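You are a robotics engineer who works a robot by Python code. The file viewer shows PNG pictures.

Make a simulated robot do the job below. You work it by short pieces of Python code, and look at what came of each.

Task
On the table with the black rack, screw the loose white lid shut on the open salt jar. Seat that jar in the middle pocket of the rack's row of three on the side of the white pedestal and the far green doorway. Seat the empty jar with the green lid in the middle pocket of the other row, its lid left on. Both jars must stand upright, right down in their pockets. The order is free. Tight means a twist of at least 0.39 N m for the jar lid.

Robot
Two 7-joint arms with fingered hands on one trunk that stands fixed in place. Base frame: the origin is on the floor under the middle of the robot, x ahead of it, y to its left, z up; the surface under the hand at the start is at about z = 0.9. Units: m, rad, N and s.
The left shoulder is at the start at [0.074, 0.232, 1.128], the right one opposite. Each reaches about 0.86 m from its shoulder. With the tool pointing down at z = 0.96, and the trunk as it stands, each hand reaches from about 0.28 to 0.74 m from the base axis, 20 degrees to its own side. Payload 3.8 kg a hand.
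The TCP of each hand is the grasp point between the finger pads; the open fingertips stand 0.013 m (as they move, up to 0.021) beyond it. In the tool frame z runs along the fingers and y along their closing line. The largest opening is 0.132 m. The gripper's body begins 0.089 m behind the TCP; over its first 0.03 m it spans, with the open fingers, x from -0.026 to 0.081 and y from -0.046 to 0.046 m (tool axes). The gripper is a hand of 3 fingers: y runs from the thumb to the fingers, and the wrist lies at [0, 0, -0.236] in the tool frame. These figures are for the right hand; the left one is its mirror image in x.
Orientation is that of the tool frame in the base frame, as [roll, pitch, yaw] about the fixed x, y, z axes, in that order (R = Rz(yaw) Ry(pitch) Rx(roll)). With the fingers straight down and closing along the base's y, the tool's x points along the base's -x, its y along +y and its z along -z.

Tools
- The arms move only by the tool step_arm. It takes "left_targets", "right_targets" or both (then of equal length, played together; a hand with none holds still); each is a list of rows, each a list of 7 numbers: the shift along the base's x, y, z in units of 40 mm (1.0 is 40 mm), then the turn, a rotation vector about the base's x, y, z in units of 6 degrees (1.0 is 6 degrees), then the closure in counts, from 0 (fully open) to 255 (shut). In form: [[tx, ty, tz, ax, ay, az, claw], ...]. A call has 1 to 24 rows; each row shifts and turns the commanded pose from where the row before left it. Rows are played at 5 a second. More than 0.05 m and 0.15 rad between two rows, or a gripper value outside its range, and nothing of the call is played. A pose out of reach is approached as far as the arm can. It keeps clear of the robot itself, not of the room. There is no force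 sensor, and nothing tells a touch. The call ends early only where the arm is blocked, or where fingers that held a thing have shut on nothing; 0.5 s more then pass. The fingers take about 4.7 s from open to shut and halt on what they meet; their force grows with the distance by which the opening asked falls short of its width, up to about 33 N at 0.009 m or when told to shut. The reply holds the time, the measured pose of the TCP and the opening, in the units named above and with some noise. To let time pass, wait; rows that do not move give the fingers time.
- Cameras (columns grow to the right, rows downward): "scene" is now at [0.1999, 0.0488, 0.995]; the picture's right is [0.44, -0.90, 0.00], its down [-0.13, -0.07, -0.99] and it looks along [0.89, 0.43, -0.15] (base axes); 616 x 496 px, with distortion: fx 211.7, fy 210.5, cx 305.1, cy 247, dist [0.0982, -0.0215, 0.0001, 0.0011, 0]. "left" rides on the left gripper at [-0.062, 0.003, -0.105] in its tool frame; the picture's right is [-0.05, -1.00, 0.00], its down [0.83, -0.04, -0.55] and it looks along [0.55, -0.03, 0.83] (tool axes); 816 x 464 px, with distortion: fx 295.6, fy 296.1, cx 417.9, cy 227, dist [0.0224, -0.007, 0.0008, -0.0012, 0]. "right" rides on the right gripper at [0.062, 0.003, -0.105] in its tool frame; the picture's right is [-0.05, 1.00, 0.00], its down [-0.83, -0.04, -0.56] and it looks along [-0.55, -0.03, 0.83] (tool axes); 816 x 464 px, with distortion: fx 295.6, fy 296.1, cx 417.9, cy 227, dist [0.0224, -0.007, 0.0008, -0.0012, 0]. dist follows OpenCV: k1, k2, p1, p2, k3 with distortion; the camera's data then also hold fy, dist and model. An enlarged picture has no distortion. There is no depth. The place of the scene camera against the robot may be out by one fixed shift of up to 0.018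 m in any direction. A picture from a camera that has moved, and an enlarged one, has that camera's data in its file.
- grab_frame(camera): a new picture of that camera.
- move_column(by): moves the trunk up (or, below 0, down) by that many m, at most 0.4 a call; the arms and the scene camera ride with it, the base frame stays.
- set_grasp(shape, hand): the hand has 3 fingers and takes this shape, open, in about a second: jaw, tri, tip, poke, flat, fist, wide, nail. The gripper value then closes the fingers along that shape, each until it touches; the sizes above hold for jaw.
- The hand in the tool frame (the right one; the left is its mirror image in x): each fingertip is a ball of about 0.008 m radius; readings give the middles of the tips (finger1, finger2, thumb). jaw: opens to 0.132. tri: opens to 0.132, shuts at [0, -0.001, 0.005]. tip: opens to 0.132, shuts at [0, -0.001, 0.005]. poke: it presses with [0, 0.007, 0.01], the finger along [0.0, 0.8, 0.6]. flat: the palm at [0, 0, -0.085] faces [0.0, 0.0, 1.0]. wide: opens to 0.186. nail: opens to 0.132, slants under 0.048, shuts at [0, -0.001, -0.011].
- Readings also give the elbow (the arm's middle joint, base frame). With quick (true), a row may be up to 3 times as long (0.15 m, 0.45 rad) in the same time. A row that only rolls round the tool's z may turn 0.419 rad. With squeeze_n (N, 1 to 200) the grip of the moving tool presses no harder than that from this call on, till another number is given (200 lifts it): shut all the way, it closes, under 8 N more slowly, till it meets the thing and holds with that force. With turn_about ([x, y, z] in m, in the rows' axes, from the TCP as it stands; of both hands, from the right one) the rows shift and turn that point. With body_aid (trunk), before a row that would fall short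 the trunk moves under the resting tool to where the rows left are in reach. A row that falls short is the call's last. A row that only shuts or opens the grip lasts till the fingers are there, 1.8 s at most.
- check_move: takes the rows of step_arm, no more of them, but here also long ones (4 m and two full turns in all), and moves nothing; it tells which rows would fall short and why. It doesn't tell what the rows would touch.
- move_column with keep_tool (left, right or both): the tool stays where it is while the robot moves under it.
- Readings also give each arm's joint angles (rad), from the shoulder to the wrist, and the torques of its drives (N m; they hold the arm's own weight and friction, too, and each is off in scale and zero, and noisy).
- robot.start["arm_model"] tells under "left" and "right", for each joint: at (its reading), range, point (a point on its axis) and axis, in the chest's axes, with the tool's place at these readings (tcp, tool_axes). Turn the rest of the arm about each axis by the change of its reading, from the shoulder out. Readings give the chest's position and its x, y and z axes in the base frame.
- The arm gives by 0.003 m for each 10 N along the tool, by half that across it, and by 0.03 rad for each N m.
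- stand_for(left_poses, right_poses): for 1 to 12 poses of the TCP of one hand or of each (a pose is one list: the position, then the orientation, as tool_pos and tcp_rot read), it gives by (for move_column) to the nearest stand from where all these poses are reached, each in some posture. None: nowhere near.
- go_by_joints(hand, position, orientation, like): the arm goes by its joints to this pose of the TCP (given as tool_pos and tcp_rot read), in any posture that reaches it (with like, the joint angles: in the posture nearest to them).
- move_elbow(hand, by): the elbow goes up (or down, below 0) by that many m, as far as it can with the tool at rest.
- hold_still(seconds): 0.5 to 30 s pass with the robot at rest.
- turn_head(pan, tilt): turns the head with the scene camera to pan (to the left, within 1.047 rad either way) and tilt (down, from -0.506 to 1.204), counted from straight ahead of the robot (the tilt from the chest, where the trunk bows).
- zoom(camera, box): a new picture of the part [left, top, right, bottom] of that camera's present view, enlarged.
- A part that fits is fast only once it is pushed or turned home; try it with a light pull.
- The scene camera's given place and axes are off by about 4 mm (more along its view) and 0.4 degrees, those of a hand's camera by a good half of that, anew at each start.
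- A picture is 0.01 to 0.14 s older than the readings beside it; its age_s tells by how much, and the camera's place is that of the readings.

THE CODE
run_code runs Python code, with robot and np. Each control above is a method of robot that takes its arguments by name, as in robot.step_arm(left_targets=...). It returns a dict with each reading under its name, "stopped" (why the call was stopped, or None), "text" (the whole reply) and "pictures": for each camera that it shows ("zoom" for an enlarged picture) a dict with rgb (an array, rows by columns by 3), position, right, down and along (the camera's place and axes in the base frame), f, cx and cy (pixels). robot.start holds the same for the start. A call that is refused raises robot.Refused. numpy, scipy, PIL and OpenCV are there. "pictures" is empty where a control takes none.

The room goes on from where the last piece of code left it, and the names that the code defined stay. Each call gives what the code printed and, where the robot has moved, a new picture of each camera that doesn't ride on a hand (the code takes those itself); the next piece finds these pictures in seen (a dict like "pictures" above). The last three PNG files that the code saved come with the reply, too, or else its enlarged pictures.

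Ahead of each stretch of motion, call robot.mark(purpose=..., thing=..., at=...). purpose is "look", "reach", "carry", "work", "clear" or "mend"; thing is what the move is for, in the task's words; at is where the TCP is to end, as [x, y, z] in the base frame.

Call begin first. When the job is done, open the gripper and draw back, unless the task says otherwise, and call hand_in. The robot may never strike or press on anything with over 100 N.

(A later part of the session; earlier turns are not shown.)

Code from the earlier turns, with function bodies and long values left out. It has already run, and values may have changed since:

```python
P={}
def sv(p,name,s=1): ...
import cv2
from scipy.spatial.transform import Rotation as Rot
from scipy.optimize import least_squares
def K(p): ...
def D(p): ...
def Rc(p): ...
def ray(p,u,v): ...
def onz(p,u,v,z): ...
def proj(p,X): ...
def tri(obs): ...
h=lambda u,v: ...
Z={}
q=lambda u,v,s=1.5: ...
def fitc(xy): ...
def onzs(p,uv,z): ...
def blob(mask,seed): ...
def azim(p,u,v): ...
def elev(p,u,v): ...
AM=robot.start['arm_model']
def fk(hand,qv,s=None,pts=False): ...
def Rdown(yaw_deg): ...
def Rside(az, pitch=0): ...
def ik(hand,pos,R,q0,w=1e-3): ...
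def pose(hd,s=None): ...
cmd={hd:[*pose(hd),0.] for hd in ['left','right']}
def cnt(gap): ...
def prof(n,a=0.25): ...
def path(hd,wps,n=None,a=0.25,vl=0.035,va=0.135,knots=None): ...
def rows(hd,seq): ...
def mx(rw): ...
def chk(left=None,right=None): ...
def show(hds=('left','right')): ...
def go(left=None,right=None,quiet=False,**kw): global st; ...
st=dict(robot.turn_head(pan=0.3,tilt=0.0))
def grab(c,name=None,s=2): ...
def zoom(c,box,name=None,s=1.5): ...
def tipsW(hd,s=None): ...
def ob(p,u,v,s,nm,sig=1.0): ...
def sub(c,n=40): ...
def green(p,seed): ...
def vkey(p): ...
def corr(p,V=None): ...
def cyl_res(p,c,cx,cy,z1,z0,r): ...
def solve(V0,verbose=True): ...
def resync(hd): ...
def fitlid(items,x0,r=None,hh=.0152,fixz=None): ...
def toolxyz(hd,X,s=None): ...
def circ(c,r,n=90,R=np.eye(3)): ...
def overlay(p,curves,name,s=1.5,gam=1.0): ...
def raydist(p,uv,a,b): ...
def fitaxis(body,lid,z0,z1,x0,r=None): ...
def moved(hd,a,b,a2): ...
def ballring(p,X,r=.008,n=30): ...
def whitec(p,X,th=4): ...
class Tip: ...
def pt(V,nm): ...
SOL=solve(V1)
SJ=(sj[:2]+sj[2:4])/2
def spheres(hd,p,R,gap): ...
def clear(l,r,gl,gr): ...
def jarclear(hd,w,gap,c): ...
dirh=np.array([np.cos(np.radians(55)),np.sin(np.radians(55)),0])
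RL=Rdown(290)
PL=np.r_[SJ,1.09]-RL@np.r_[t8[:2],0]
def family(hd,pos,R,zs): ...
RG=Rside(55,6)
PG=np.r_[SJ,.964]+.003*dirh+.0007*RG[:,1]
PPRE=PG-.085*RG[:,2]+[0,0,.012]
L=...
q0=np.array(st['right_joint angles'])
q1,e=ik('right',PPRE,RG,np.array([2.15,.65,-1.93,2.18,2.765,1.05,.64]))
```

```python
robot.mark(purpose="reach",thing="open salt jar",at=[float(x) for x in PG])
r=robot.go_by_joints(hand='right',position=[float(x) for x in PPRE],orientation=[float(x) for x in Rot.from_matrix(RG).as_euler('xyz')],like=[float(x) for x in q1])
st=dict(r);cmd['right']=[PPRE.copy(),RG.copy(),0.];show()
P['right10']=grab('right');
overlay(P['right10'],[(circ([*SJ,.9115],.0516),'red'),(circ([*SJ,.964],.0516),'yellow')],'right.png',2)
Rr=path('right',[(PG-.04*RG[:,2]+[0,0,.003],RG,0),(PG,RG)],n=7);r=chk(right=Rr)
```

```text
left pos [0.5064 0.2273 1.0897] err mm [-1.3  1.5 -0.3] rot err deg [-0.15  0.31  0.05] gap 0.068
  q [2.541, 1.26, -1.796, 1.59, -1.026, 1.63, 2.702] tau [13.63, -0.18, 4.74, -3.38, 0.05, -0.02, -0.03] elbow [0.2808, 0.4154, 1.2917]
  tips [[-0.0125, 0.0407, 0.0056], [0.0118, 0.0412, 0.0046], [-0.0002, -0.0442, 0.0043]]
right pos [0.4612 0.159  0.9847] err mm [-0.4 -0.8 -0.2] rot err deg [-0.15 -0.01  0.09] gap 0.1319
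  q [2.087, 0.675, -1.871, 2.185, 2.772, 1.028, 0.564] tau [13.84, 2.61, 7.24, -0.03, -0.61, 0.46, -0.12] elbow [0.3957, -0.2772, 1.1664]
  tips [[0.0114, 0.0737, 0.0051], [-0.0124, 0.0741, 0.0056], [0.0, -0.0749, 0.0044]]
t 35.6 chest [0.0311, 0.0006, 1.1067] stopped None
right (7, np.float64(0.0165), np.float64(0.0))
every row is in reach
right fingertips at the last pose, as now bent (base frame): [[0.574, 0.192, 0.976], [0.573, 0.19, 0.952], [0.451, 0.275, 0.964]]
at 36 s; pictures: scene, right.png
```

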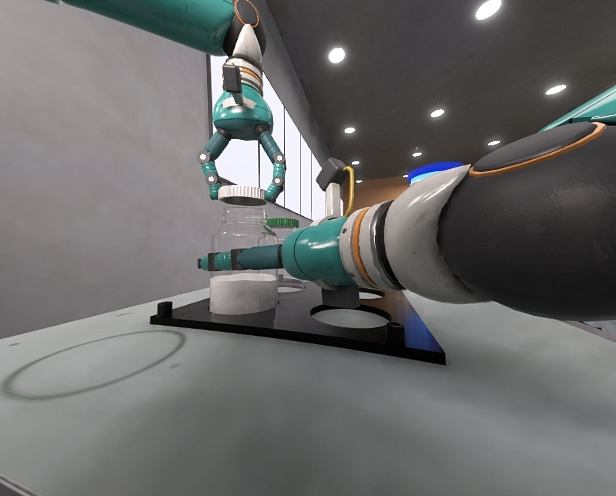

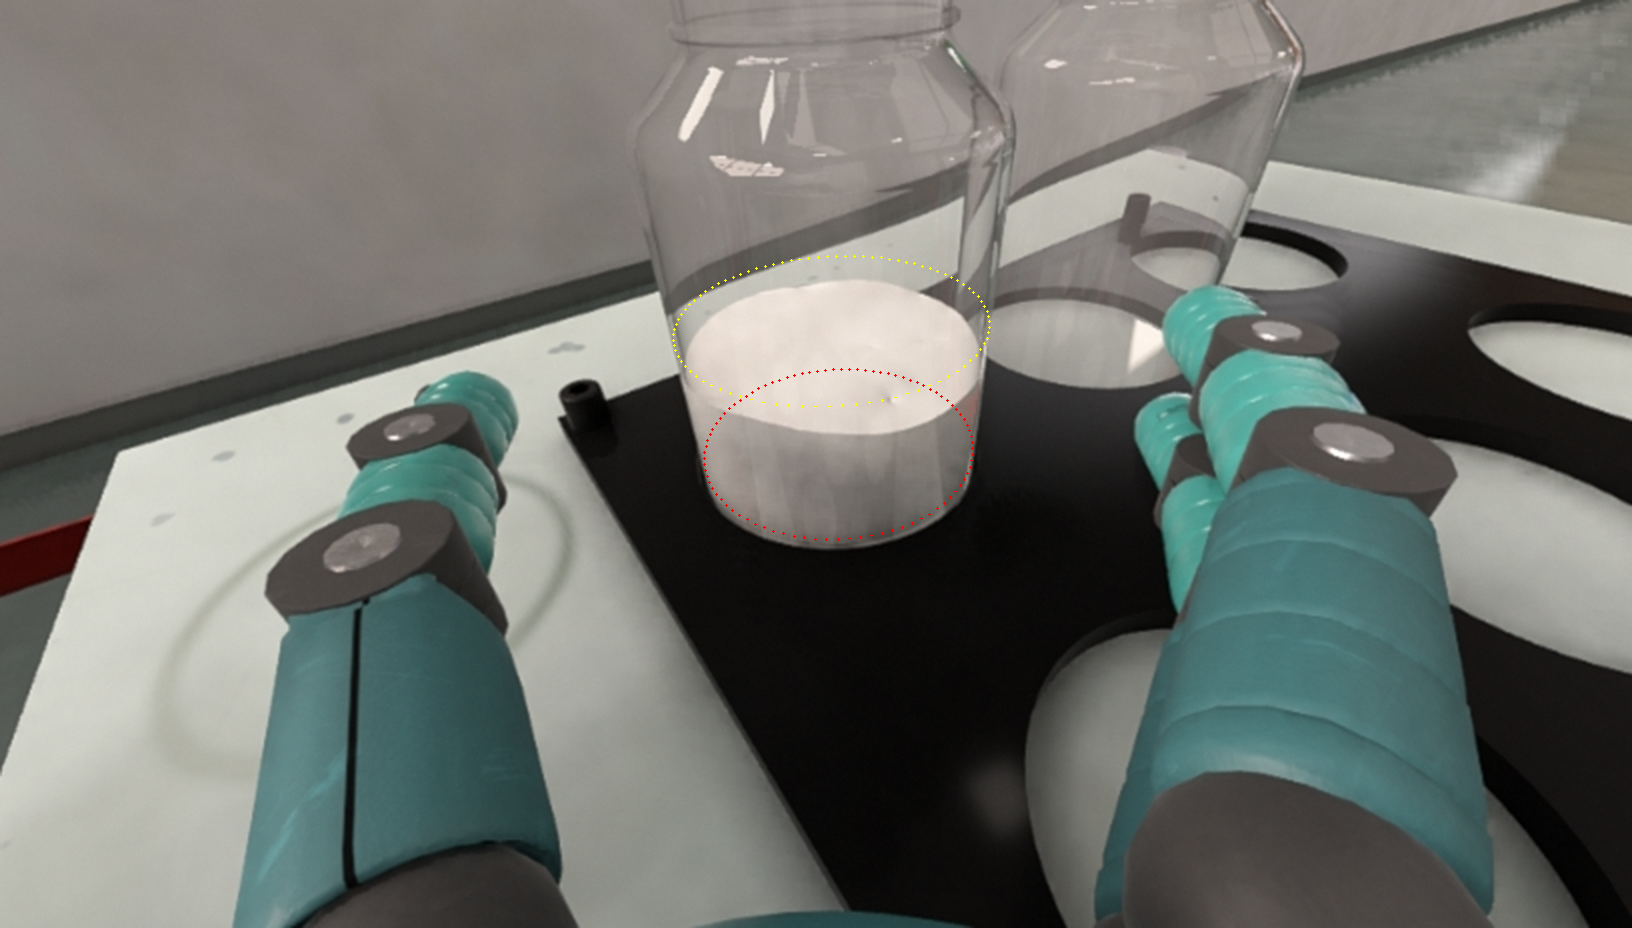

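```python
Rr=path('right',[(PG-.04*RG[:,2]+[0,0,.003],RG,0),(PG,RG,cnt(.12))],n=7)
go(right=Rr)
go(right=[[cmd['right'][0],cmd['right'][1],255]],squeeze_n=30)
show(['left'])
Z['l11a']=zoom('left',[230,20,610,290])
Z['s11a']=zoom('scene',[195,165,305,255])
Z['r11a']=zoom('right',[150,0,700,310])
cv=[(circ([*SJ,.9115],.0516),'red'),(circ([*SJ,1.02],.0516),'yellow'),(circ([*SJ,1.062],.0334),'cyan')]
overlay(Z['l11a'],cv,'z1.png',2);overlay(Z['s11a'],cv,'z2.png',2);overlay(Z['r11a'],cv,'z3.png',2)
```

```text
right pos [0.5095 0.2278 0.9649] err mm [-0.6 -1.2  0.9] rot err deg [-0.02 -0.02 -0.09] gap 0.1192
  q [2.059, 0.483, -1.831, 1.845, 2.782, 0.881, 0.609] tau [15.38, 3.34, 7.41, -0.2, -0.54, 0.62, -0.13] elbow [0.4022, -0.2188, 1.137]
  tips [[0.0115, 0.0625, 0.0084], [-0.0128, 0.0625, 0.0077], [-0.0002, -0.0606, 0.0066]]
t 37.4 chest [0.0312, 0.0007, 1.1065] stopped None
right pos [0.5096 0.2279 0.9648] err mm [-0.5 -1.1  0.8] rot err deg [ 0.   -0.09 -0.14] gap 0.0918
  q [2.059, 0.482, -1.831, 1.845, 2.786, 0.885, 0.607] tau [16.05, 3.12, 7.67, -0.32, -0.47, 0.63, -0.11] elbow [0.3993, -0.2187, 1.1415]
  tips [[0.0121, 0.0544, 0.0056], [-0.0112, 0.0539, 0.0051], [0.0001, -0.0567, 0.0043]]
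t 39.5 chest [0.0313, 0.0008, 1.1065] stopped None
left pos [0.5065 0.2275 1.0897] err mm [-1.2  1.7 -0.3] rot err deg [-0.15  0.31  0.05] gap 0.068
  q [2.541, 1.26, -1.796, 1.59, -1.026, 1.632, 2.702] tau [13.05, -0.85, 4.87, -3.45, 0.04, -0.03, -0.05] elbow [0.2773, 0.4187, 1.2942]
  tips [[-0.0125, 0.0407, 0.0056], [0.0118, 0.0412, 0.0046], [-0.0002, -0.0442, 0.0043]]
t 39.5 chest [0.0313, 0.0008, 1.1065] stopped None
at 39 s; pictures: scene, z1.png, z2.png, z3.png
```

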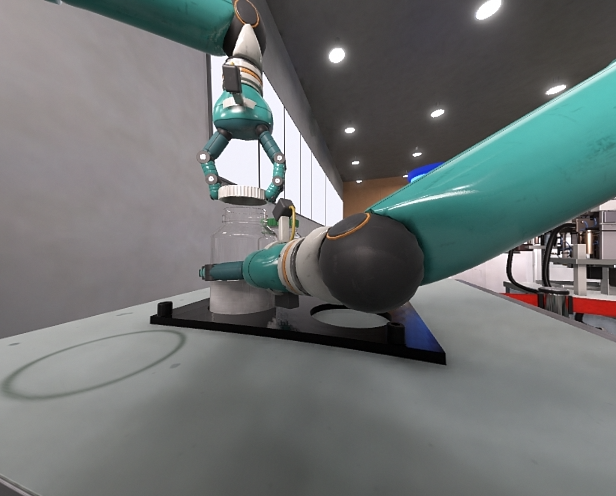

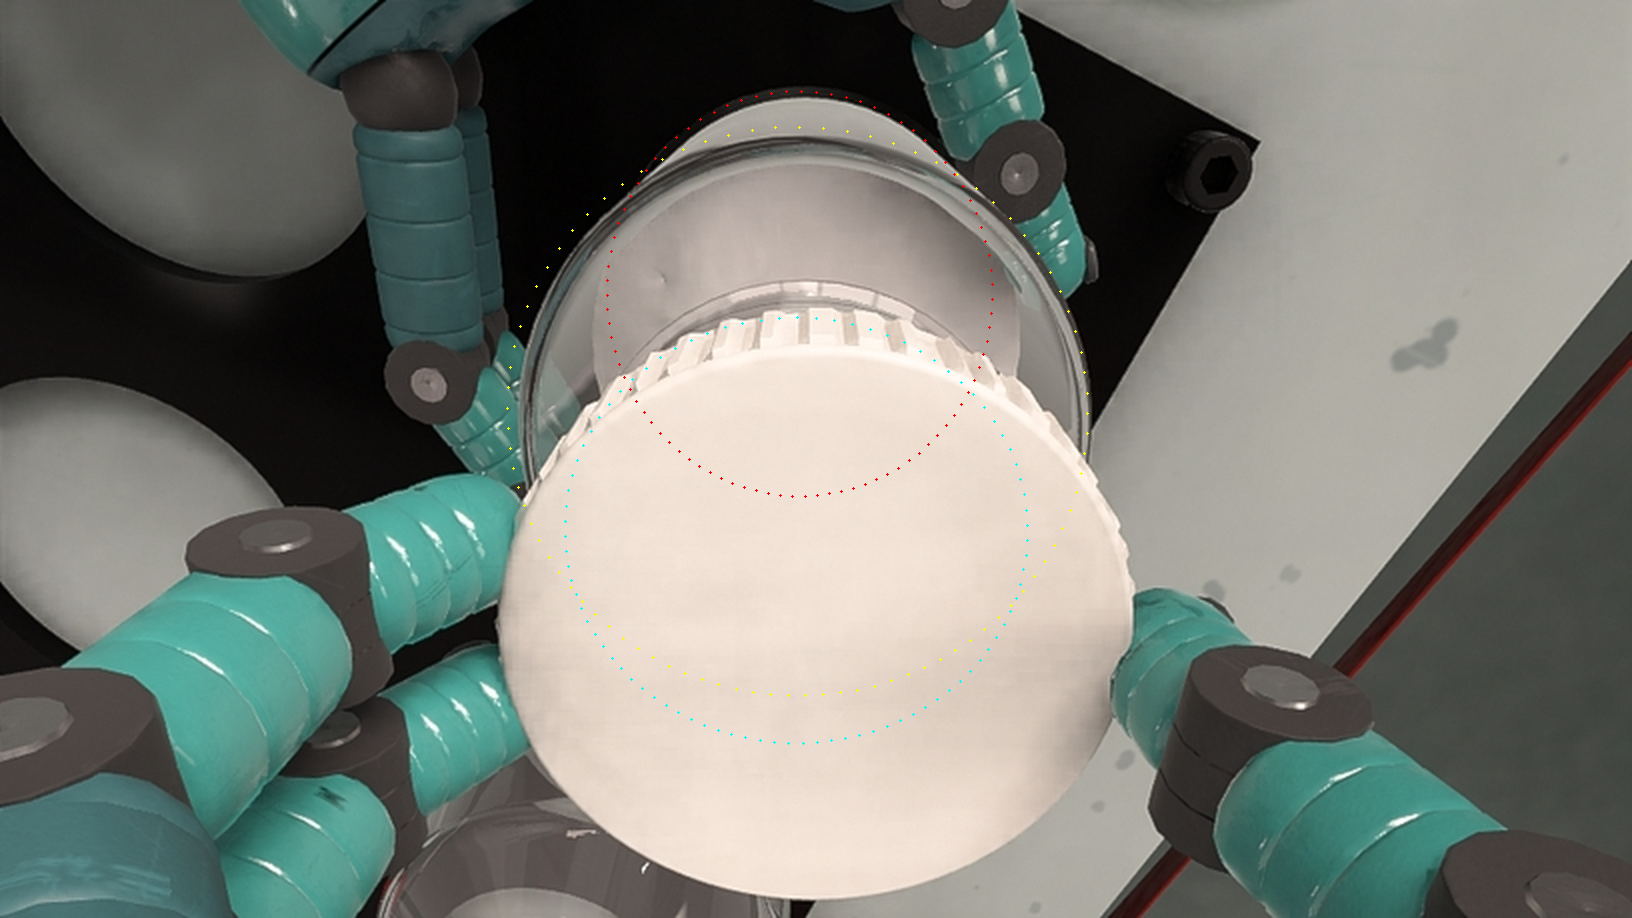

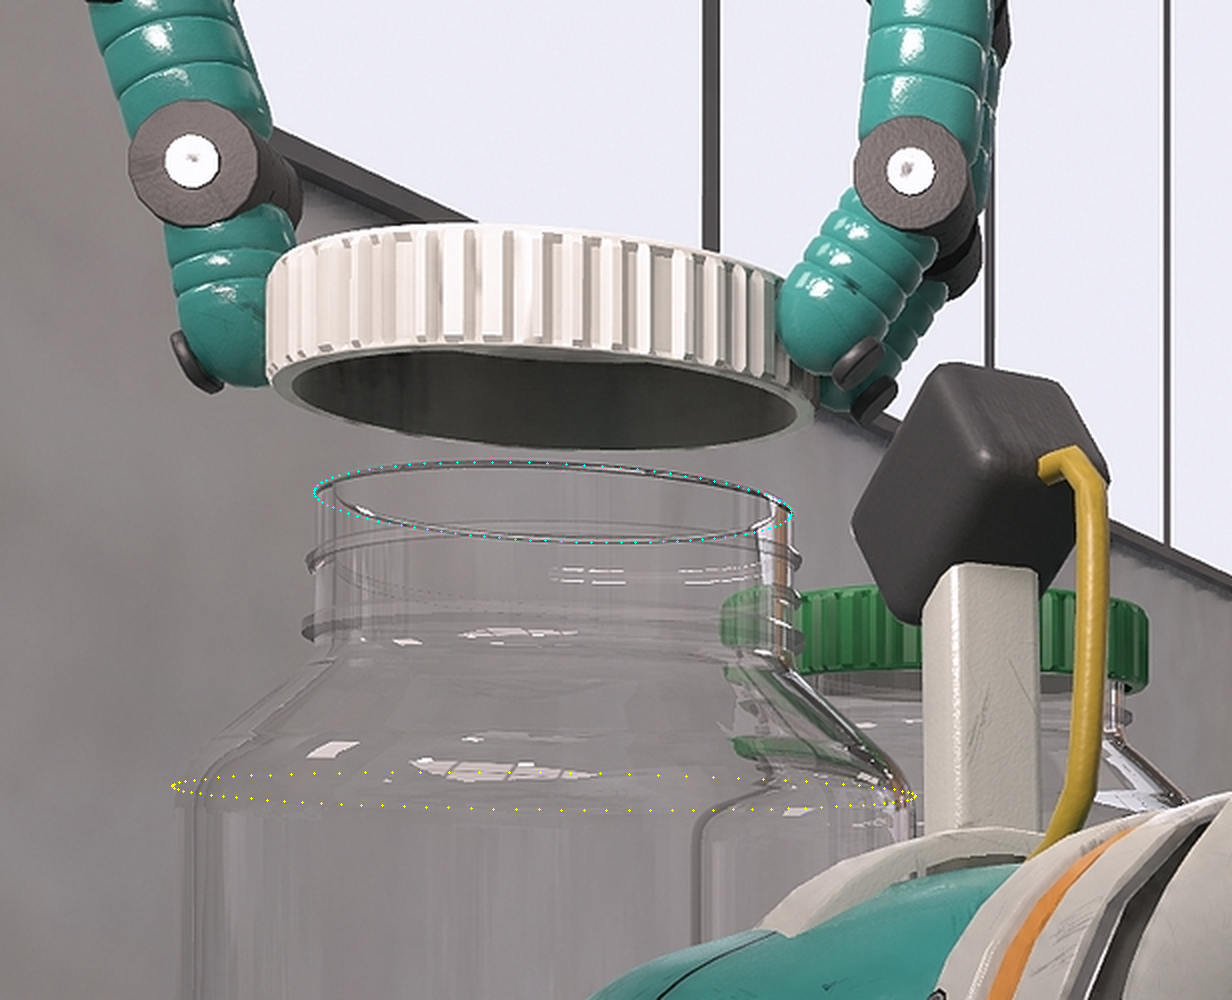

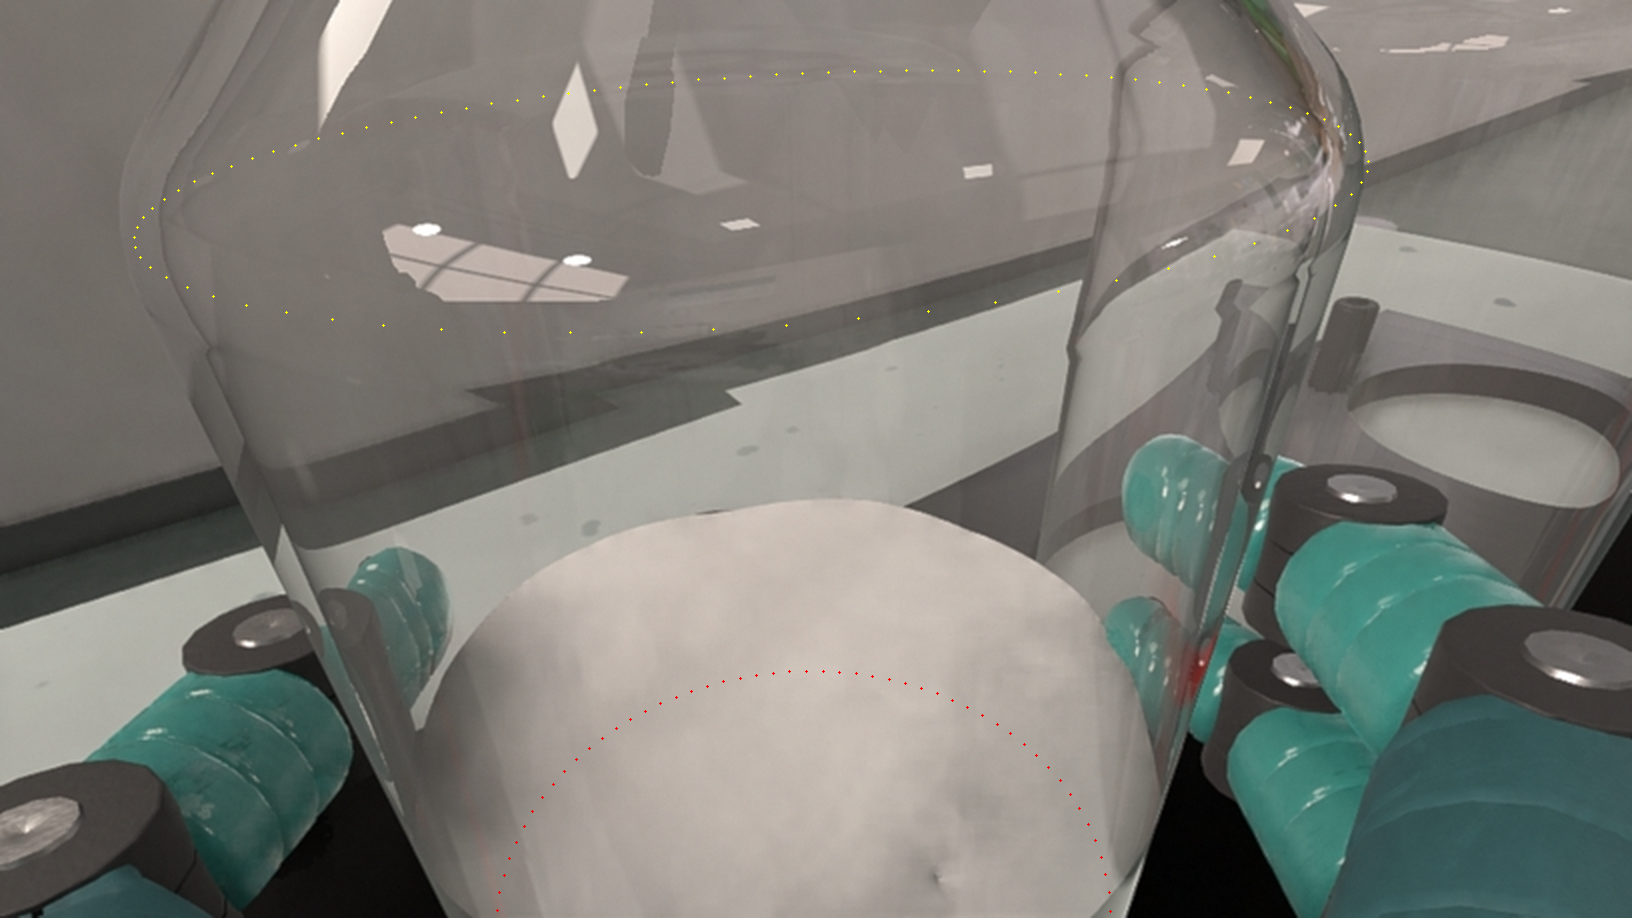

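```python
p=Z['s11a'];g=p['rgb'].mean(2);c=blob(cv2.morphologyEx((g<95).astype(np.uint8),cv2.MORPH_OPEN,np.ones((3,3))),q(540,400,2));c=sub(c,120)
pc=corr(p);RAY=np.array([ray(pc,*uv)[1] for uv in c]);O=pc['position']
def f(v):
    n=np.array([v[3],v[4],1]);t=((v[:3]-O)@n)/(RAY@n);X=O+RAY*t[:,None]
    return np.r_[(np.linalg.norm(X-v[:3],axis=1)-v[5])/5e-4,((v[:2]-[.5060,.2274])@[.84,.54])/1e-4]
o=least_squares(f,[.506,.2275,1.077,0,0,.035],loss='cauchy',x_scale=.001);print('lid rim (scene)',o.x,np.degrees(o.x[3:5]),np.median(abs(o.fun)))
p=Z['l11a'];im=p['rgb'].astype(int);c=blob(cv2.morphologyEx((im[...,0]>200).astype(np.uint8),cv2.MORPH_OPEN,np.ones((5,5))),q(816,600,2));w11,e=fitlid([(p,sub(c,150))],[.5066,.2286,1.092],r=.0379,hh=.0155);print('lid (left cam)',w11,e,toolxyz('left',w11))
sh=[q(u,v,2) for u,v in [(519,420),(524,360),(548,292),(590,228),(640,185),(808,137),(980,190),(1030,240),(1070,305),(1091,390),(1092,430)]]
for z in [1.02,1.024]: print('shoulder',z,fitc(onzs(corr(Z['l9a']),sh,z)[:,:2]))
print('tool z',pose('left')[1][:,2])
```

```text
lid rim (scene) [ 0.5061  0.2273  1.0765 -0.0121 -0.0091  0.0349] [-0.6924 -0.5219] 0.5515705070212318
lid (left cam) [0.5071 0.2296 1.0923] 0.00028977034701466176 [ 0.0013 -0.0018 -0.0026]
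shoulder 1.02 (array([0.5073, 0.2282, 0.0511]), np.float64(4.65586900150472e-05))
shoulder 1.024 (array([0.506 , 0.2276, 0.0499]), np.float64(4.4455256441838786e-05))
tool z [-0.0054 -0.0026 -1.    ]
at 39 s; pictures: none, as the robot has not moved
```

```python
robot.mark(purpose="carry",thing="loose white lid",at=[.5075,.2267,1.067])
pc0=cmd['left'][0]+[.0007,-.0006,0]
go(path('left',[([*pc0[:2],1.079],RL,255),([*pc0[:2],1.069],RL,255)],n=7),squeeze_n=10)
def lidview(name='z2.png',ztop=1.0645):
    p=zoom('scene',[195,170,305,250]);overlay(p,[(circ([*SJ,ztop],.0379,50),'red'),(circ([*SJ,ztop-.0155],.0379,50),'red')],name,2);return p
def lidleft(name='z1.png'):
    p=zoom('left',[230,20,610,290],name,1.5);im=p['rgb'].astype(int);X=pose('left')[0]+[0,0,.0025]
    s=proj(corr(p),X)[0];v=im[int(s[1]),int(s[0]),0]
    c=blob(cv2.morphologyEx(((im[...,0]>v-42)&(im[...,0]-im[...,1]>2)).astype(np.uint8),cv2.MORPH_OPEN,np.ones((5,5))),s);w,e=fitlid([(p,sub(c,150))],X,r=.0379,hh=.0155);print('lid',w,round(e,5),'in tool',toolxyz('left',w));return p
Z['l12']=lidleft();Z['s12']=lidview()
```

```text
left pos [0.5063 0.2271 1.0705] err mm [-2.1  1.9  1.5] rot err deg [-0.15  0.31  0.05] gap 0.068
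  q [2.51, 1.265, -1.803, 1.625, -1.045, 1.587, 2.716] tau [12.75, 0.01, 4.75, -2.96, -0.01, -0.11, -0.02] elbow [0.2823, 0.4214, 1.2869]
  tips [[-0.0125, 0.0407, 0.0056], [0.0118, 0.0412, 0.0046], [-0.0002, -0.0442, 0.0043]]
t 41.3 chest [0.0313, 0.0008, 1.1065] stopped None
lid [0.5098 0.2287 1.0713] 0.00033 in tool [ 0.0038 -0.0003 -0.0008]
at 41 s; pictures: scene, z1.png, z2.png
```

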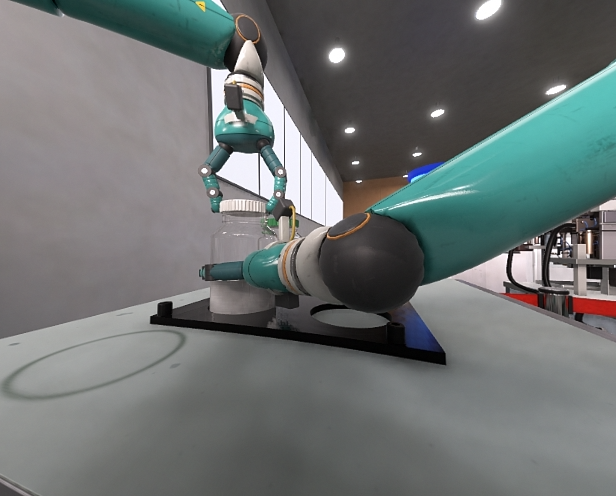

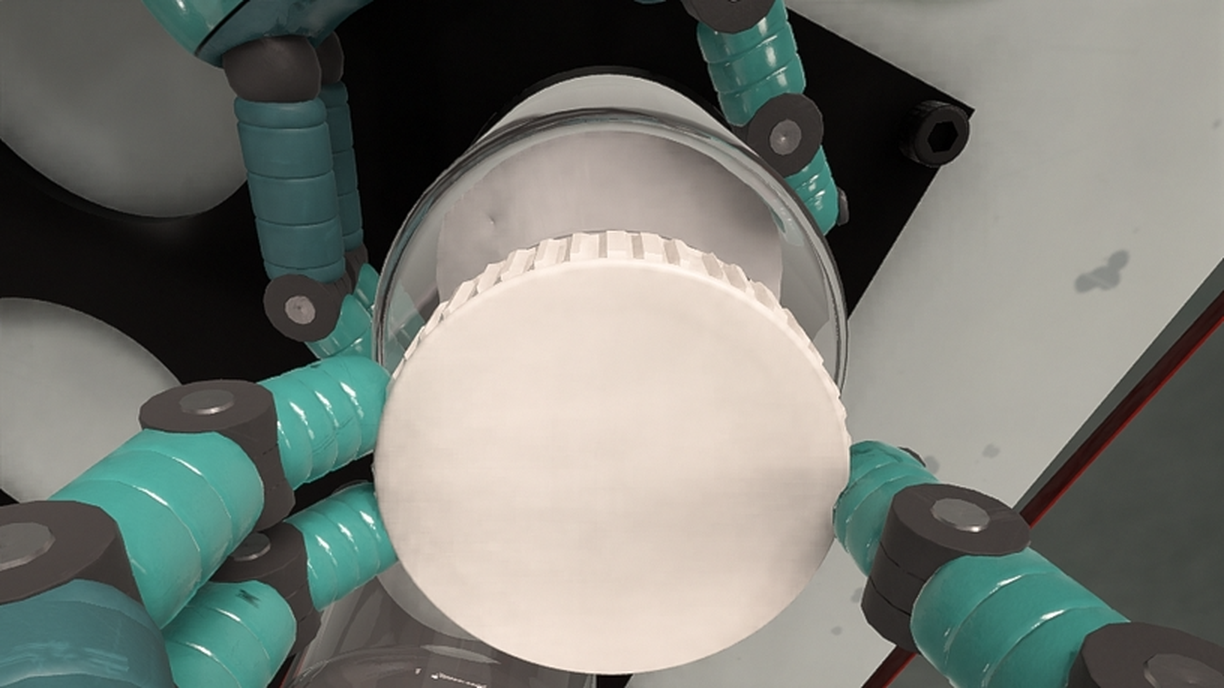

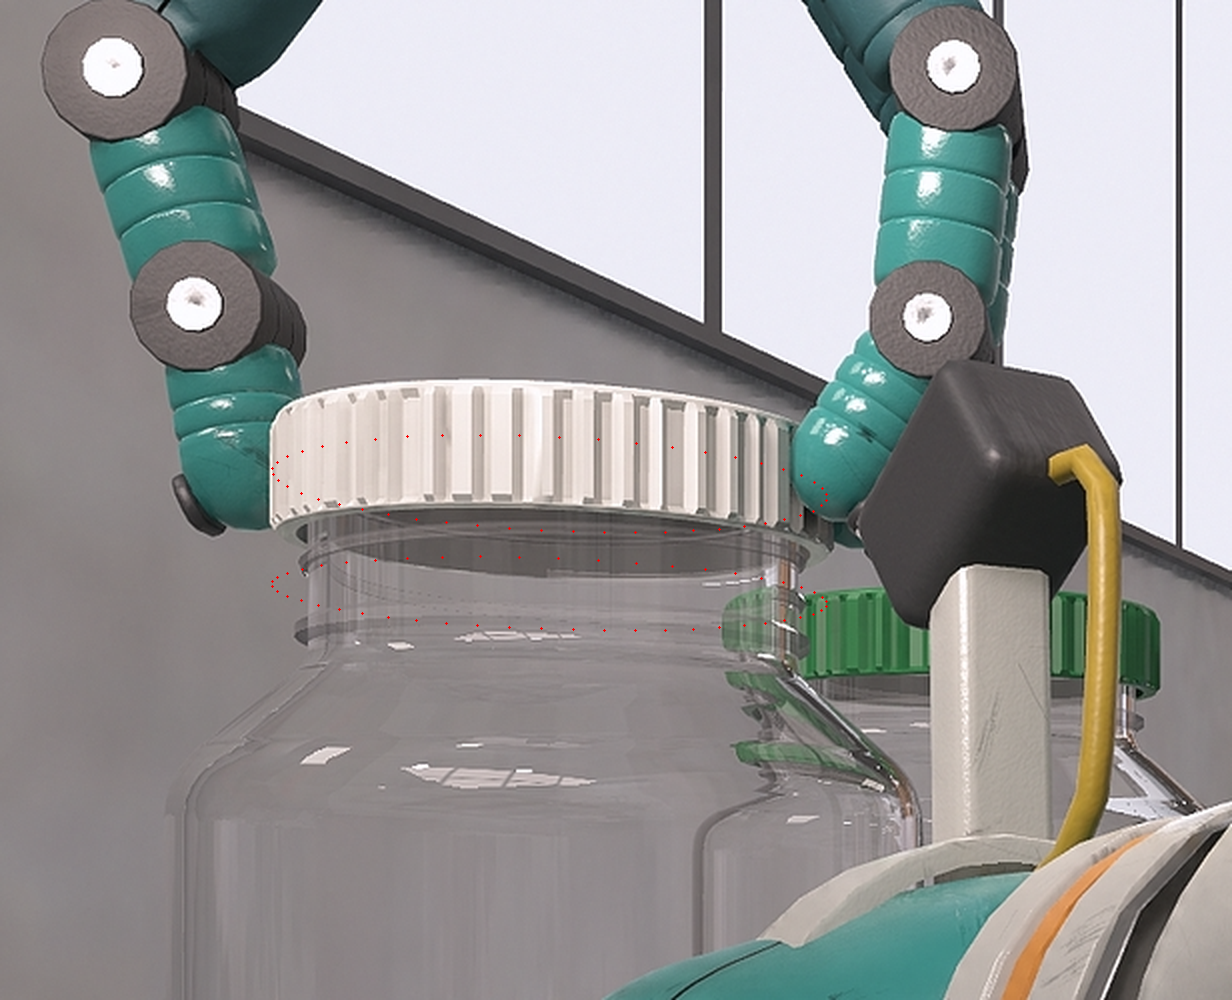

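```python
go(path('left',[([*pc0[:2],1.066],RL,255)],n=2))
Z['s13']=lidview();show(['right'])
```

```text
left pos [0.5073 0.2257 1.0669] err mm [-1.1  0.5  0.9] rot err deg [-0.15  0.31  0.05] gap 0.068
  q [2.506, 1.269, -1.803, 1.634, -1.049, 1.58, 2.721] tau [12.65, -1.48, 4.93, -3.07, 0.24, -0.06, -0.01] elbow [0.2824, 0.4238, 1.2888]
  tips [[-0.0125, 0.0407, 0.0056], [0.0118, 0.0412, 0.0046], [-0.0002, -0.0442, 0.0043]]
t 42.0 chest [0.0313, 0.0009, 1.1065] stopped None
right pos [0.5096 0.2277 0.9648] err mm [-0.5 -1.3  0.8] rot err deg [-0.  -0.1 -0.2] gap 0.0918
  q [2.059, 0.482, -1.831, 1.847, 2.784, 0.885, 0.607] tau [15.63, 3.93, 7.46, -0.81, -0.42, 0.63, -0.13] elbow [0.3993, -0.2187, 1.1415]
  tips [[0.0121, 0.0544, 0.0056], [-0.0112, 0.0539, 0.0051], [0.0001, -0.0567, 0.0043]]
t 42.0 chest [0.0313, 0.0009, 1.1065] stopped None
at 42 s; pictures: scene, z2.png
```

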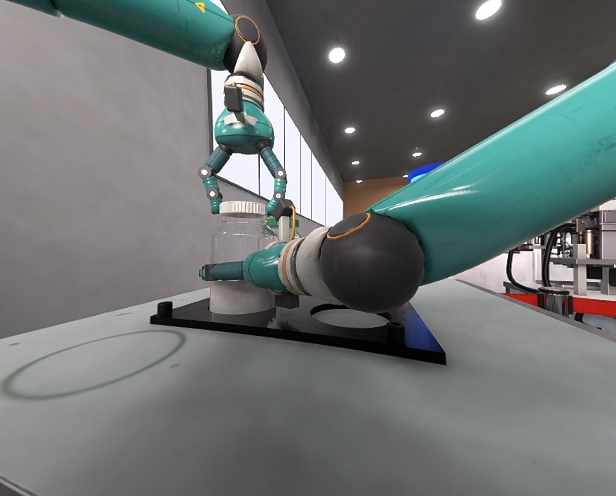

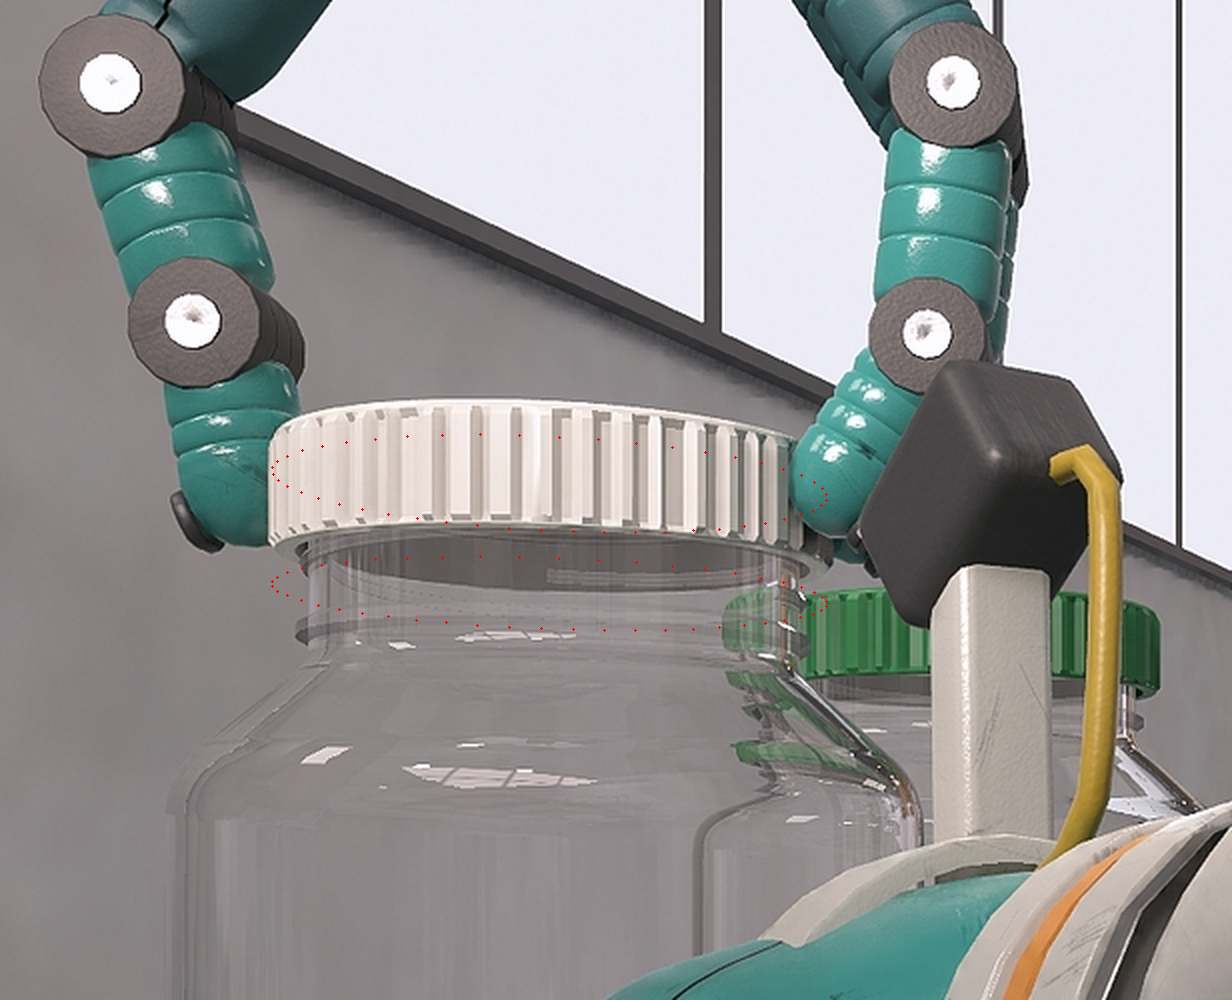

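```python
tl_=np.array([.0007,-.0012,0]);CC=(cmd['left'][0]+RL@tl_)[:2];print(CC)
yaw=290.
def screw(dy,z1,step=8.0,g=255,ease=True):
    global yaw
    n=max(1,int(np.ceil(abs(dy)/step/(.9 if ease else 1))));u=prof(n,.1 if ease else 0);z0=cmd['left'][0][2];S=[]
    for t in u:
        R=Rdown(yaw-dy*t);S.append([np.r_[CC,z0+(z1-z0)*t]-R@tl_,R,g])
    yaw-=dy;return S
robot.mark(purpose="work",thing="white lid on the salt jar",at=[float(CC[0]),float(CC[1]),1.062])
first=[[np.r_[cmd['left'][0][:2],1.0645],RL,255]]
sv_=cmd['left'];cmd['left']=first[0];S=first+screw(120,1.063);cmd['left']=sv_
go(S,squeeze_n=20)
Z['l14']=lidleft();Z['s14']=lidview();show(['right'])
```

```text
[0.5087 0.2266]
left pos [0.5074 0.2281 1.0649] err mm [-0.2  0.6  1.9] rot err deg [ 0.34 -0.04  0.02] gap 0.0664
  q [2.33, 1.283, -1.546, 1.644, -1.147, 1.682, 0.684] tau [13.86, 0.35, 5.16, -1.59, 0.26, -0.55, -0.08] elbow [0.295, 0.4326, 1.2562]
  tips [[-0.0112, 0.041, 0.0048], [0.0121, 0.0398, 0.0049], [-0.0002, -0.0442, 0.0043]]
t 46.1 chest [0.0311, 0.0002, 1.1055] stopped None
lid [0.5071 0.2267 1.0656] 0.001 in tool [ 0.0014  0.0001 -0.0007]
right pos [0.5095 0.2281 0.9642] err mm [-0.6 -0.9  0.2] rot err deg [ 0.   -0.09 -0.14] gap 0.0918
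  q [2.063, 0.485, -1.831, 1.85, 2.787, 0.887, 0.606] tau [15.94, 3.75, 7.91, -0.42, -0.53, 0.53, -0.13] elbow [0.4005, -0.2204, 1.1398]
  tips [[0.0121, 0.0544, 0.0056], [-0.0112, 0.0539, 0.0051], [0.0001, -0.0567, 0.0043]]
t 46.1 chest [0.0311, 0.0002, 1.1055] stopped None
at 46 s; pictures: scene, z1.png, z2.png
```

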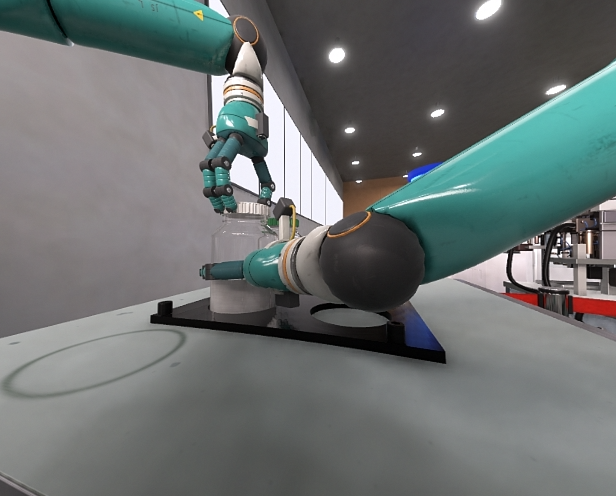

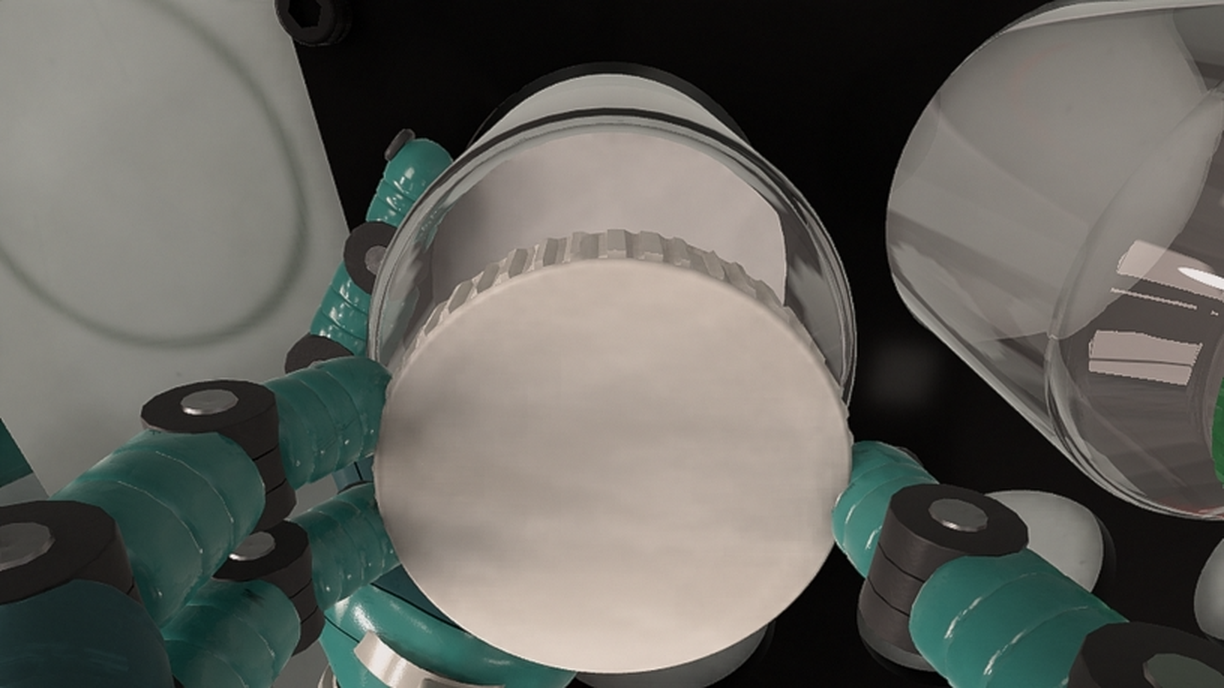

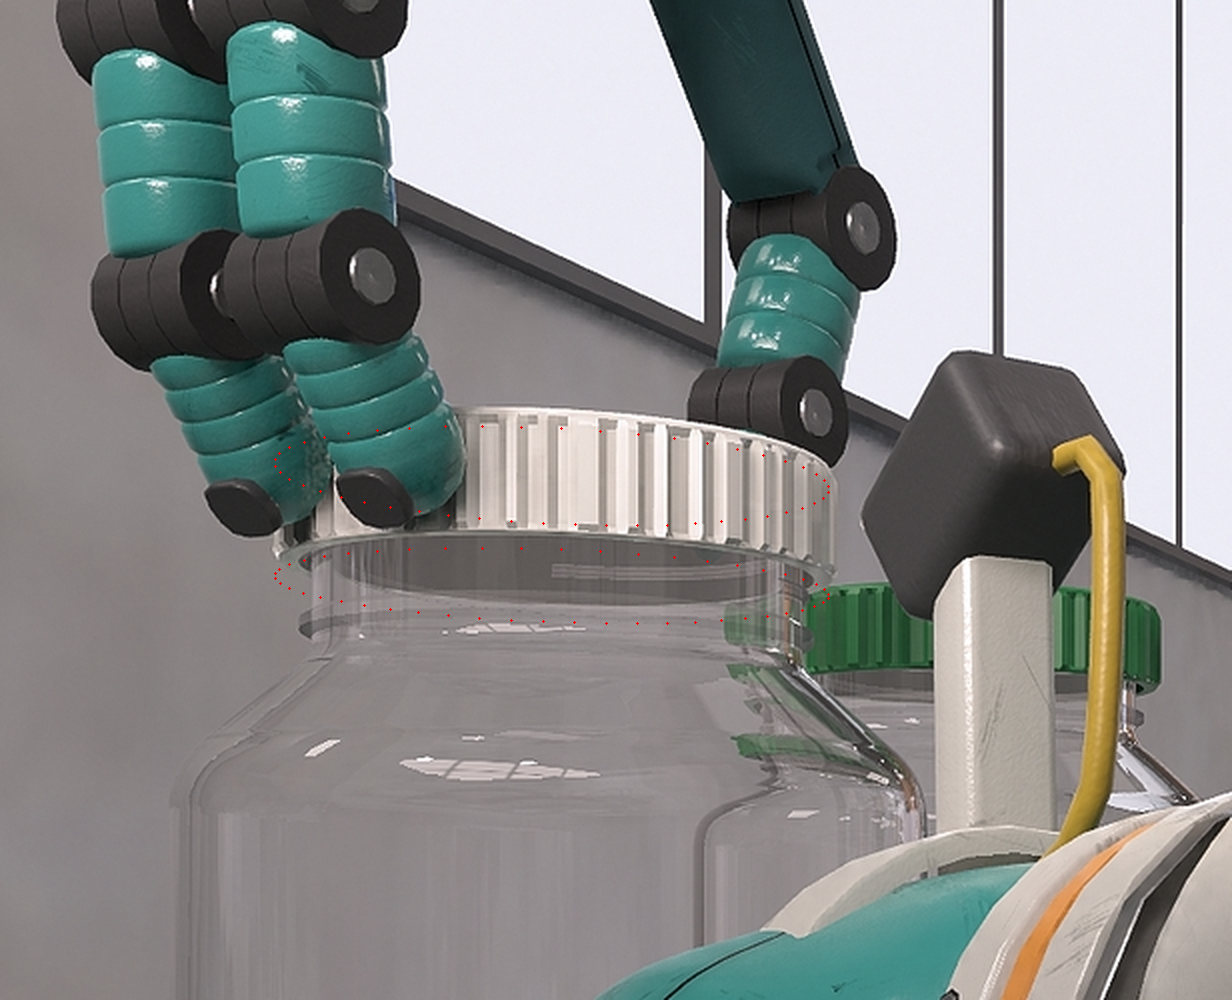

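```python
def lidtop(p):
    # lower front edge of the lid, as height of its top
    pc=corr(p);dv=SJ-pc['position'][:2];dv/=np.linalg.norm(dv);out=[]
    for a in np.radians([-25,-15,-5,5,15,25]):
        d=Rot.from_euler('z',a).apply(np.r_[-dv,0])[:2];zs=np.arange(1.0445,1.06,.00005)
        uv=proj(pc,np.c_[np.tile(SJ+.0349*d,(len(zs),1)),zs]);g=cv2.remap(p['rgb'].mean(2).astype(np.float32),uv[:,:1].astype(np.float32),uv[:,1:].astype(np.float32),cv2.INTER_LINEAR)[:,0]
        out.append(zs[4+np.argmax(g[8:]-g[:-8])]+.0155)
    return np.array(out)
for k in ['s12','s13','s14']: print(k,lidtop(Z[k]))
go(screw(100,1.062))
Z['s15']=lidview();print(lidtop(Z['s15']))
```

```text
s12 [1.0714 1.072  1.072  1.0719 1.0732 1.0721]
s13 [1.0695 1.0695 1.0694 1.0693 1.0705 1.0697]
s14 [1.0668 1.0675 1.0674 1.0685 1.0685 1.0675]
left pos [0.5076 0.2268 1.0627] err mm [-2.1 -0.7  0.7] rot err deg [ 0.1  -0.16 -0.55] gap 0.0664
  q [2.222, 1.276, -1.389, 1.639, -1.201, 1.745, -1.047] tau [10.98, 2.37, 3.98, -1.41, -0.26, -0.04, -0.11] elbow [0.3046, 0.4352, 1.2381]
  tips [[-0.0112, 0.041, 0.0048], [0.0115, 0.0397, 0.0064], [-0.0002, -0.0442, 0.0043]]
t 49.3 chest [0.0313, 0.0006, 1.106] stopped None
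[1.0665 1.0676 1.0663 1.0663 1.0665 1.0666]
at 49 s; pictures: scene, z2.png
```

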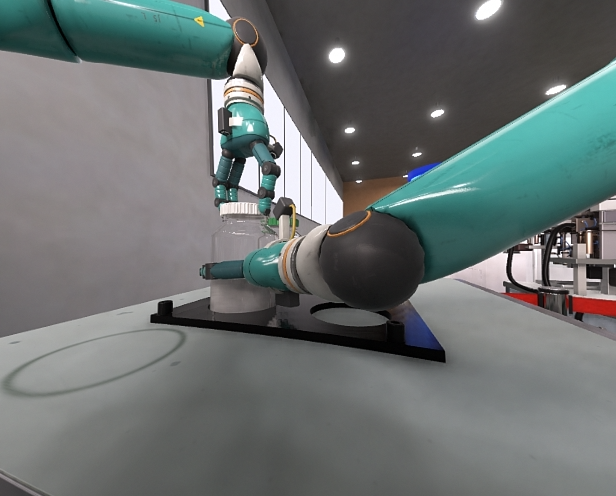

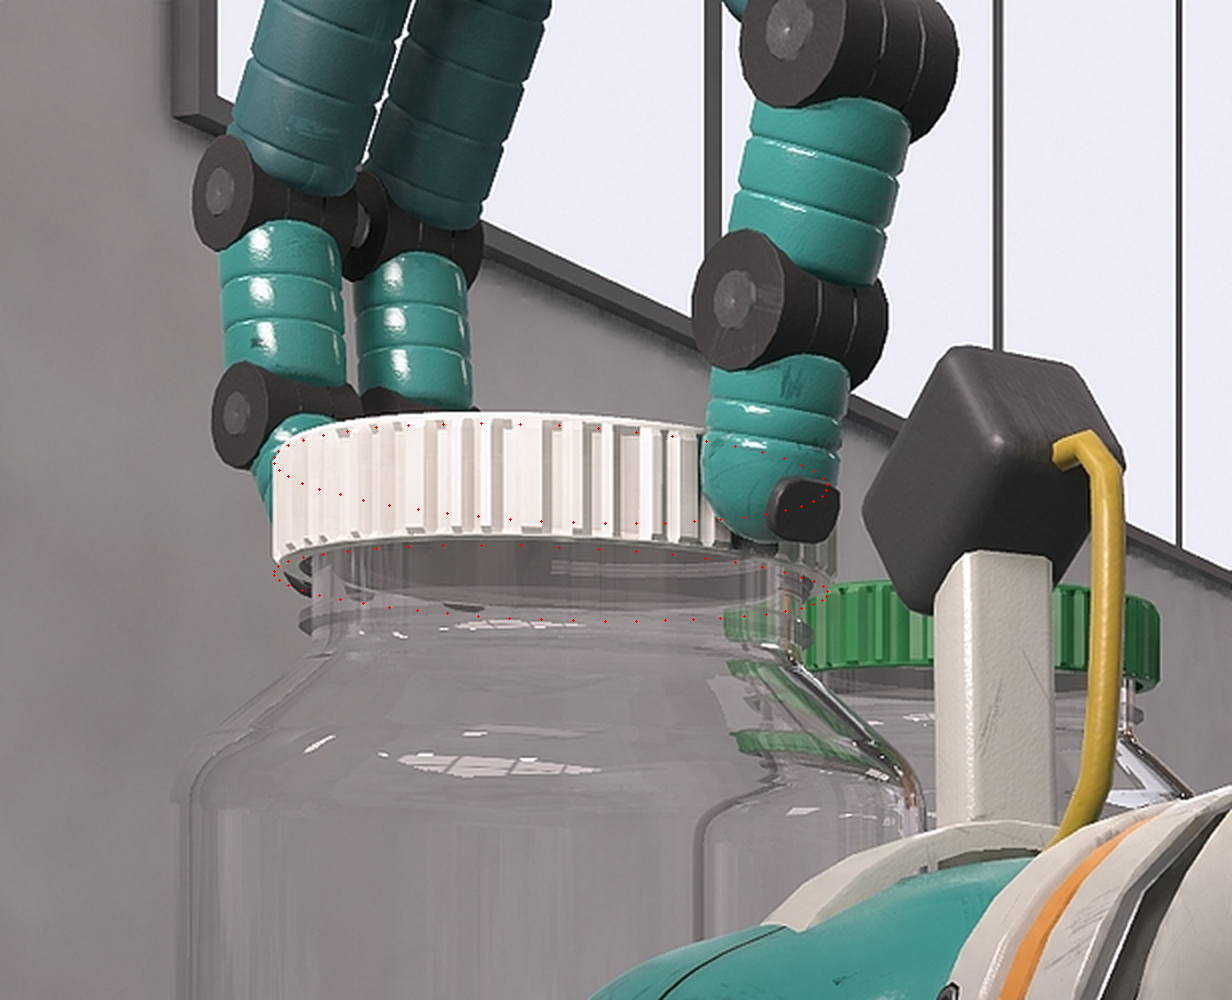

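```python
def brief():
    p,R=pose('left');pr,Rr_=pose('right')
    print('yaw',yaw,'j7',st['left_joint angles'][6],'tau7',st['left_joint torques'][6],'yawerr',round(float(np.degrees(Rot.from_matrix(R@cmd['left'][1].T).as_rotvec())[2]),2),'err',np.round((p-cmd['left'][0])*1e3,1),'gap',st['left_finger_gap'],'| right tau',st['right_joint torques'][4:],np.round((pr-cmd['right'][0])*1e3,1))
for dy in [45,30,30]:
    go(screw(dy,cmd['left'][0][2]-dy/360*.004),quiet=True);brief()
    if st['left_joint torques'][6]<-.3 or st['stopped']: break
show(['left'])
Z['l16']=lidleft();Z['s16']=lidview();print(lidtop(Z['s16']))
```

```text
yaw 25.0 j7 -1.815 tau7 -0.12 yawerr -0.47 err [-1.1  1.8  0.1] gap 0.0664 | right tau [-0.85, 0.47, -0.11] [-0.6 -1.   0.3]
yaw -5.0 j7 -2.337 tau7 -0.11 yawerr -0.2 err [-0.3  2.4  0.2] gap 0.0662 | right tau [-0.86, 0.43, -0.12] [-0.1 -0.7  0.2]
yaw -35.0 j7 -2.848 tau7 -0.07 yawerr -0.05 err [-0.5  2.6  0.3] gap 0.0662 | right tau [-1.03, 0.41, -0.06] [-0.2 -0.7  0.3]
left pos [0.5088 0.228  1.0611] err mm [-0.5  2.6  0.3] rot err deg [-0.36 -0.21 -0.05] gap 0.0662
  q [2.105, 1.258, -1.23, 1.641, -1.251, 1.805, -2.848] tau [12.91, 3.37, 4.68, -1.21, -0.15, -0.15, -0.07] elbow [0.3079, 0.4353, 1.2185]
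  tips [[-0.0112, 0.041, 0.0048], [0.0115, 0.0397, 0.0064], [-0.0002, -0.0442, 0.0043]]
t 53.7 chest [0.0311, -0.0005, 1.1061] stopped None
lid [0.5079 0.2286 1.0626] 0.00049 in tool [-0.     -0.0011 -0.0015]
[1.0655 1.0654 1.0655 1.0655 1.0655 1.0656]
at 54 s; pictures: scene, z1.png, z2.png
```

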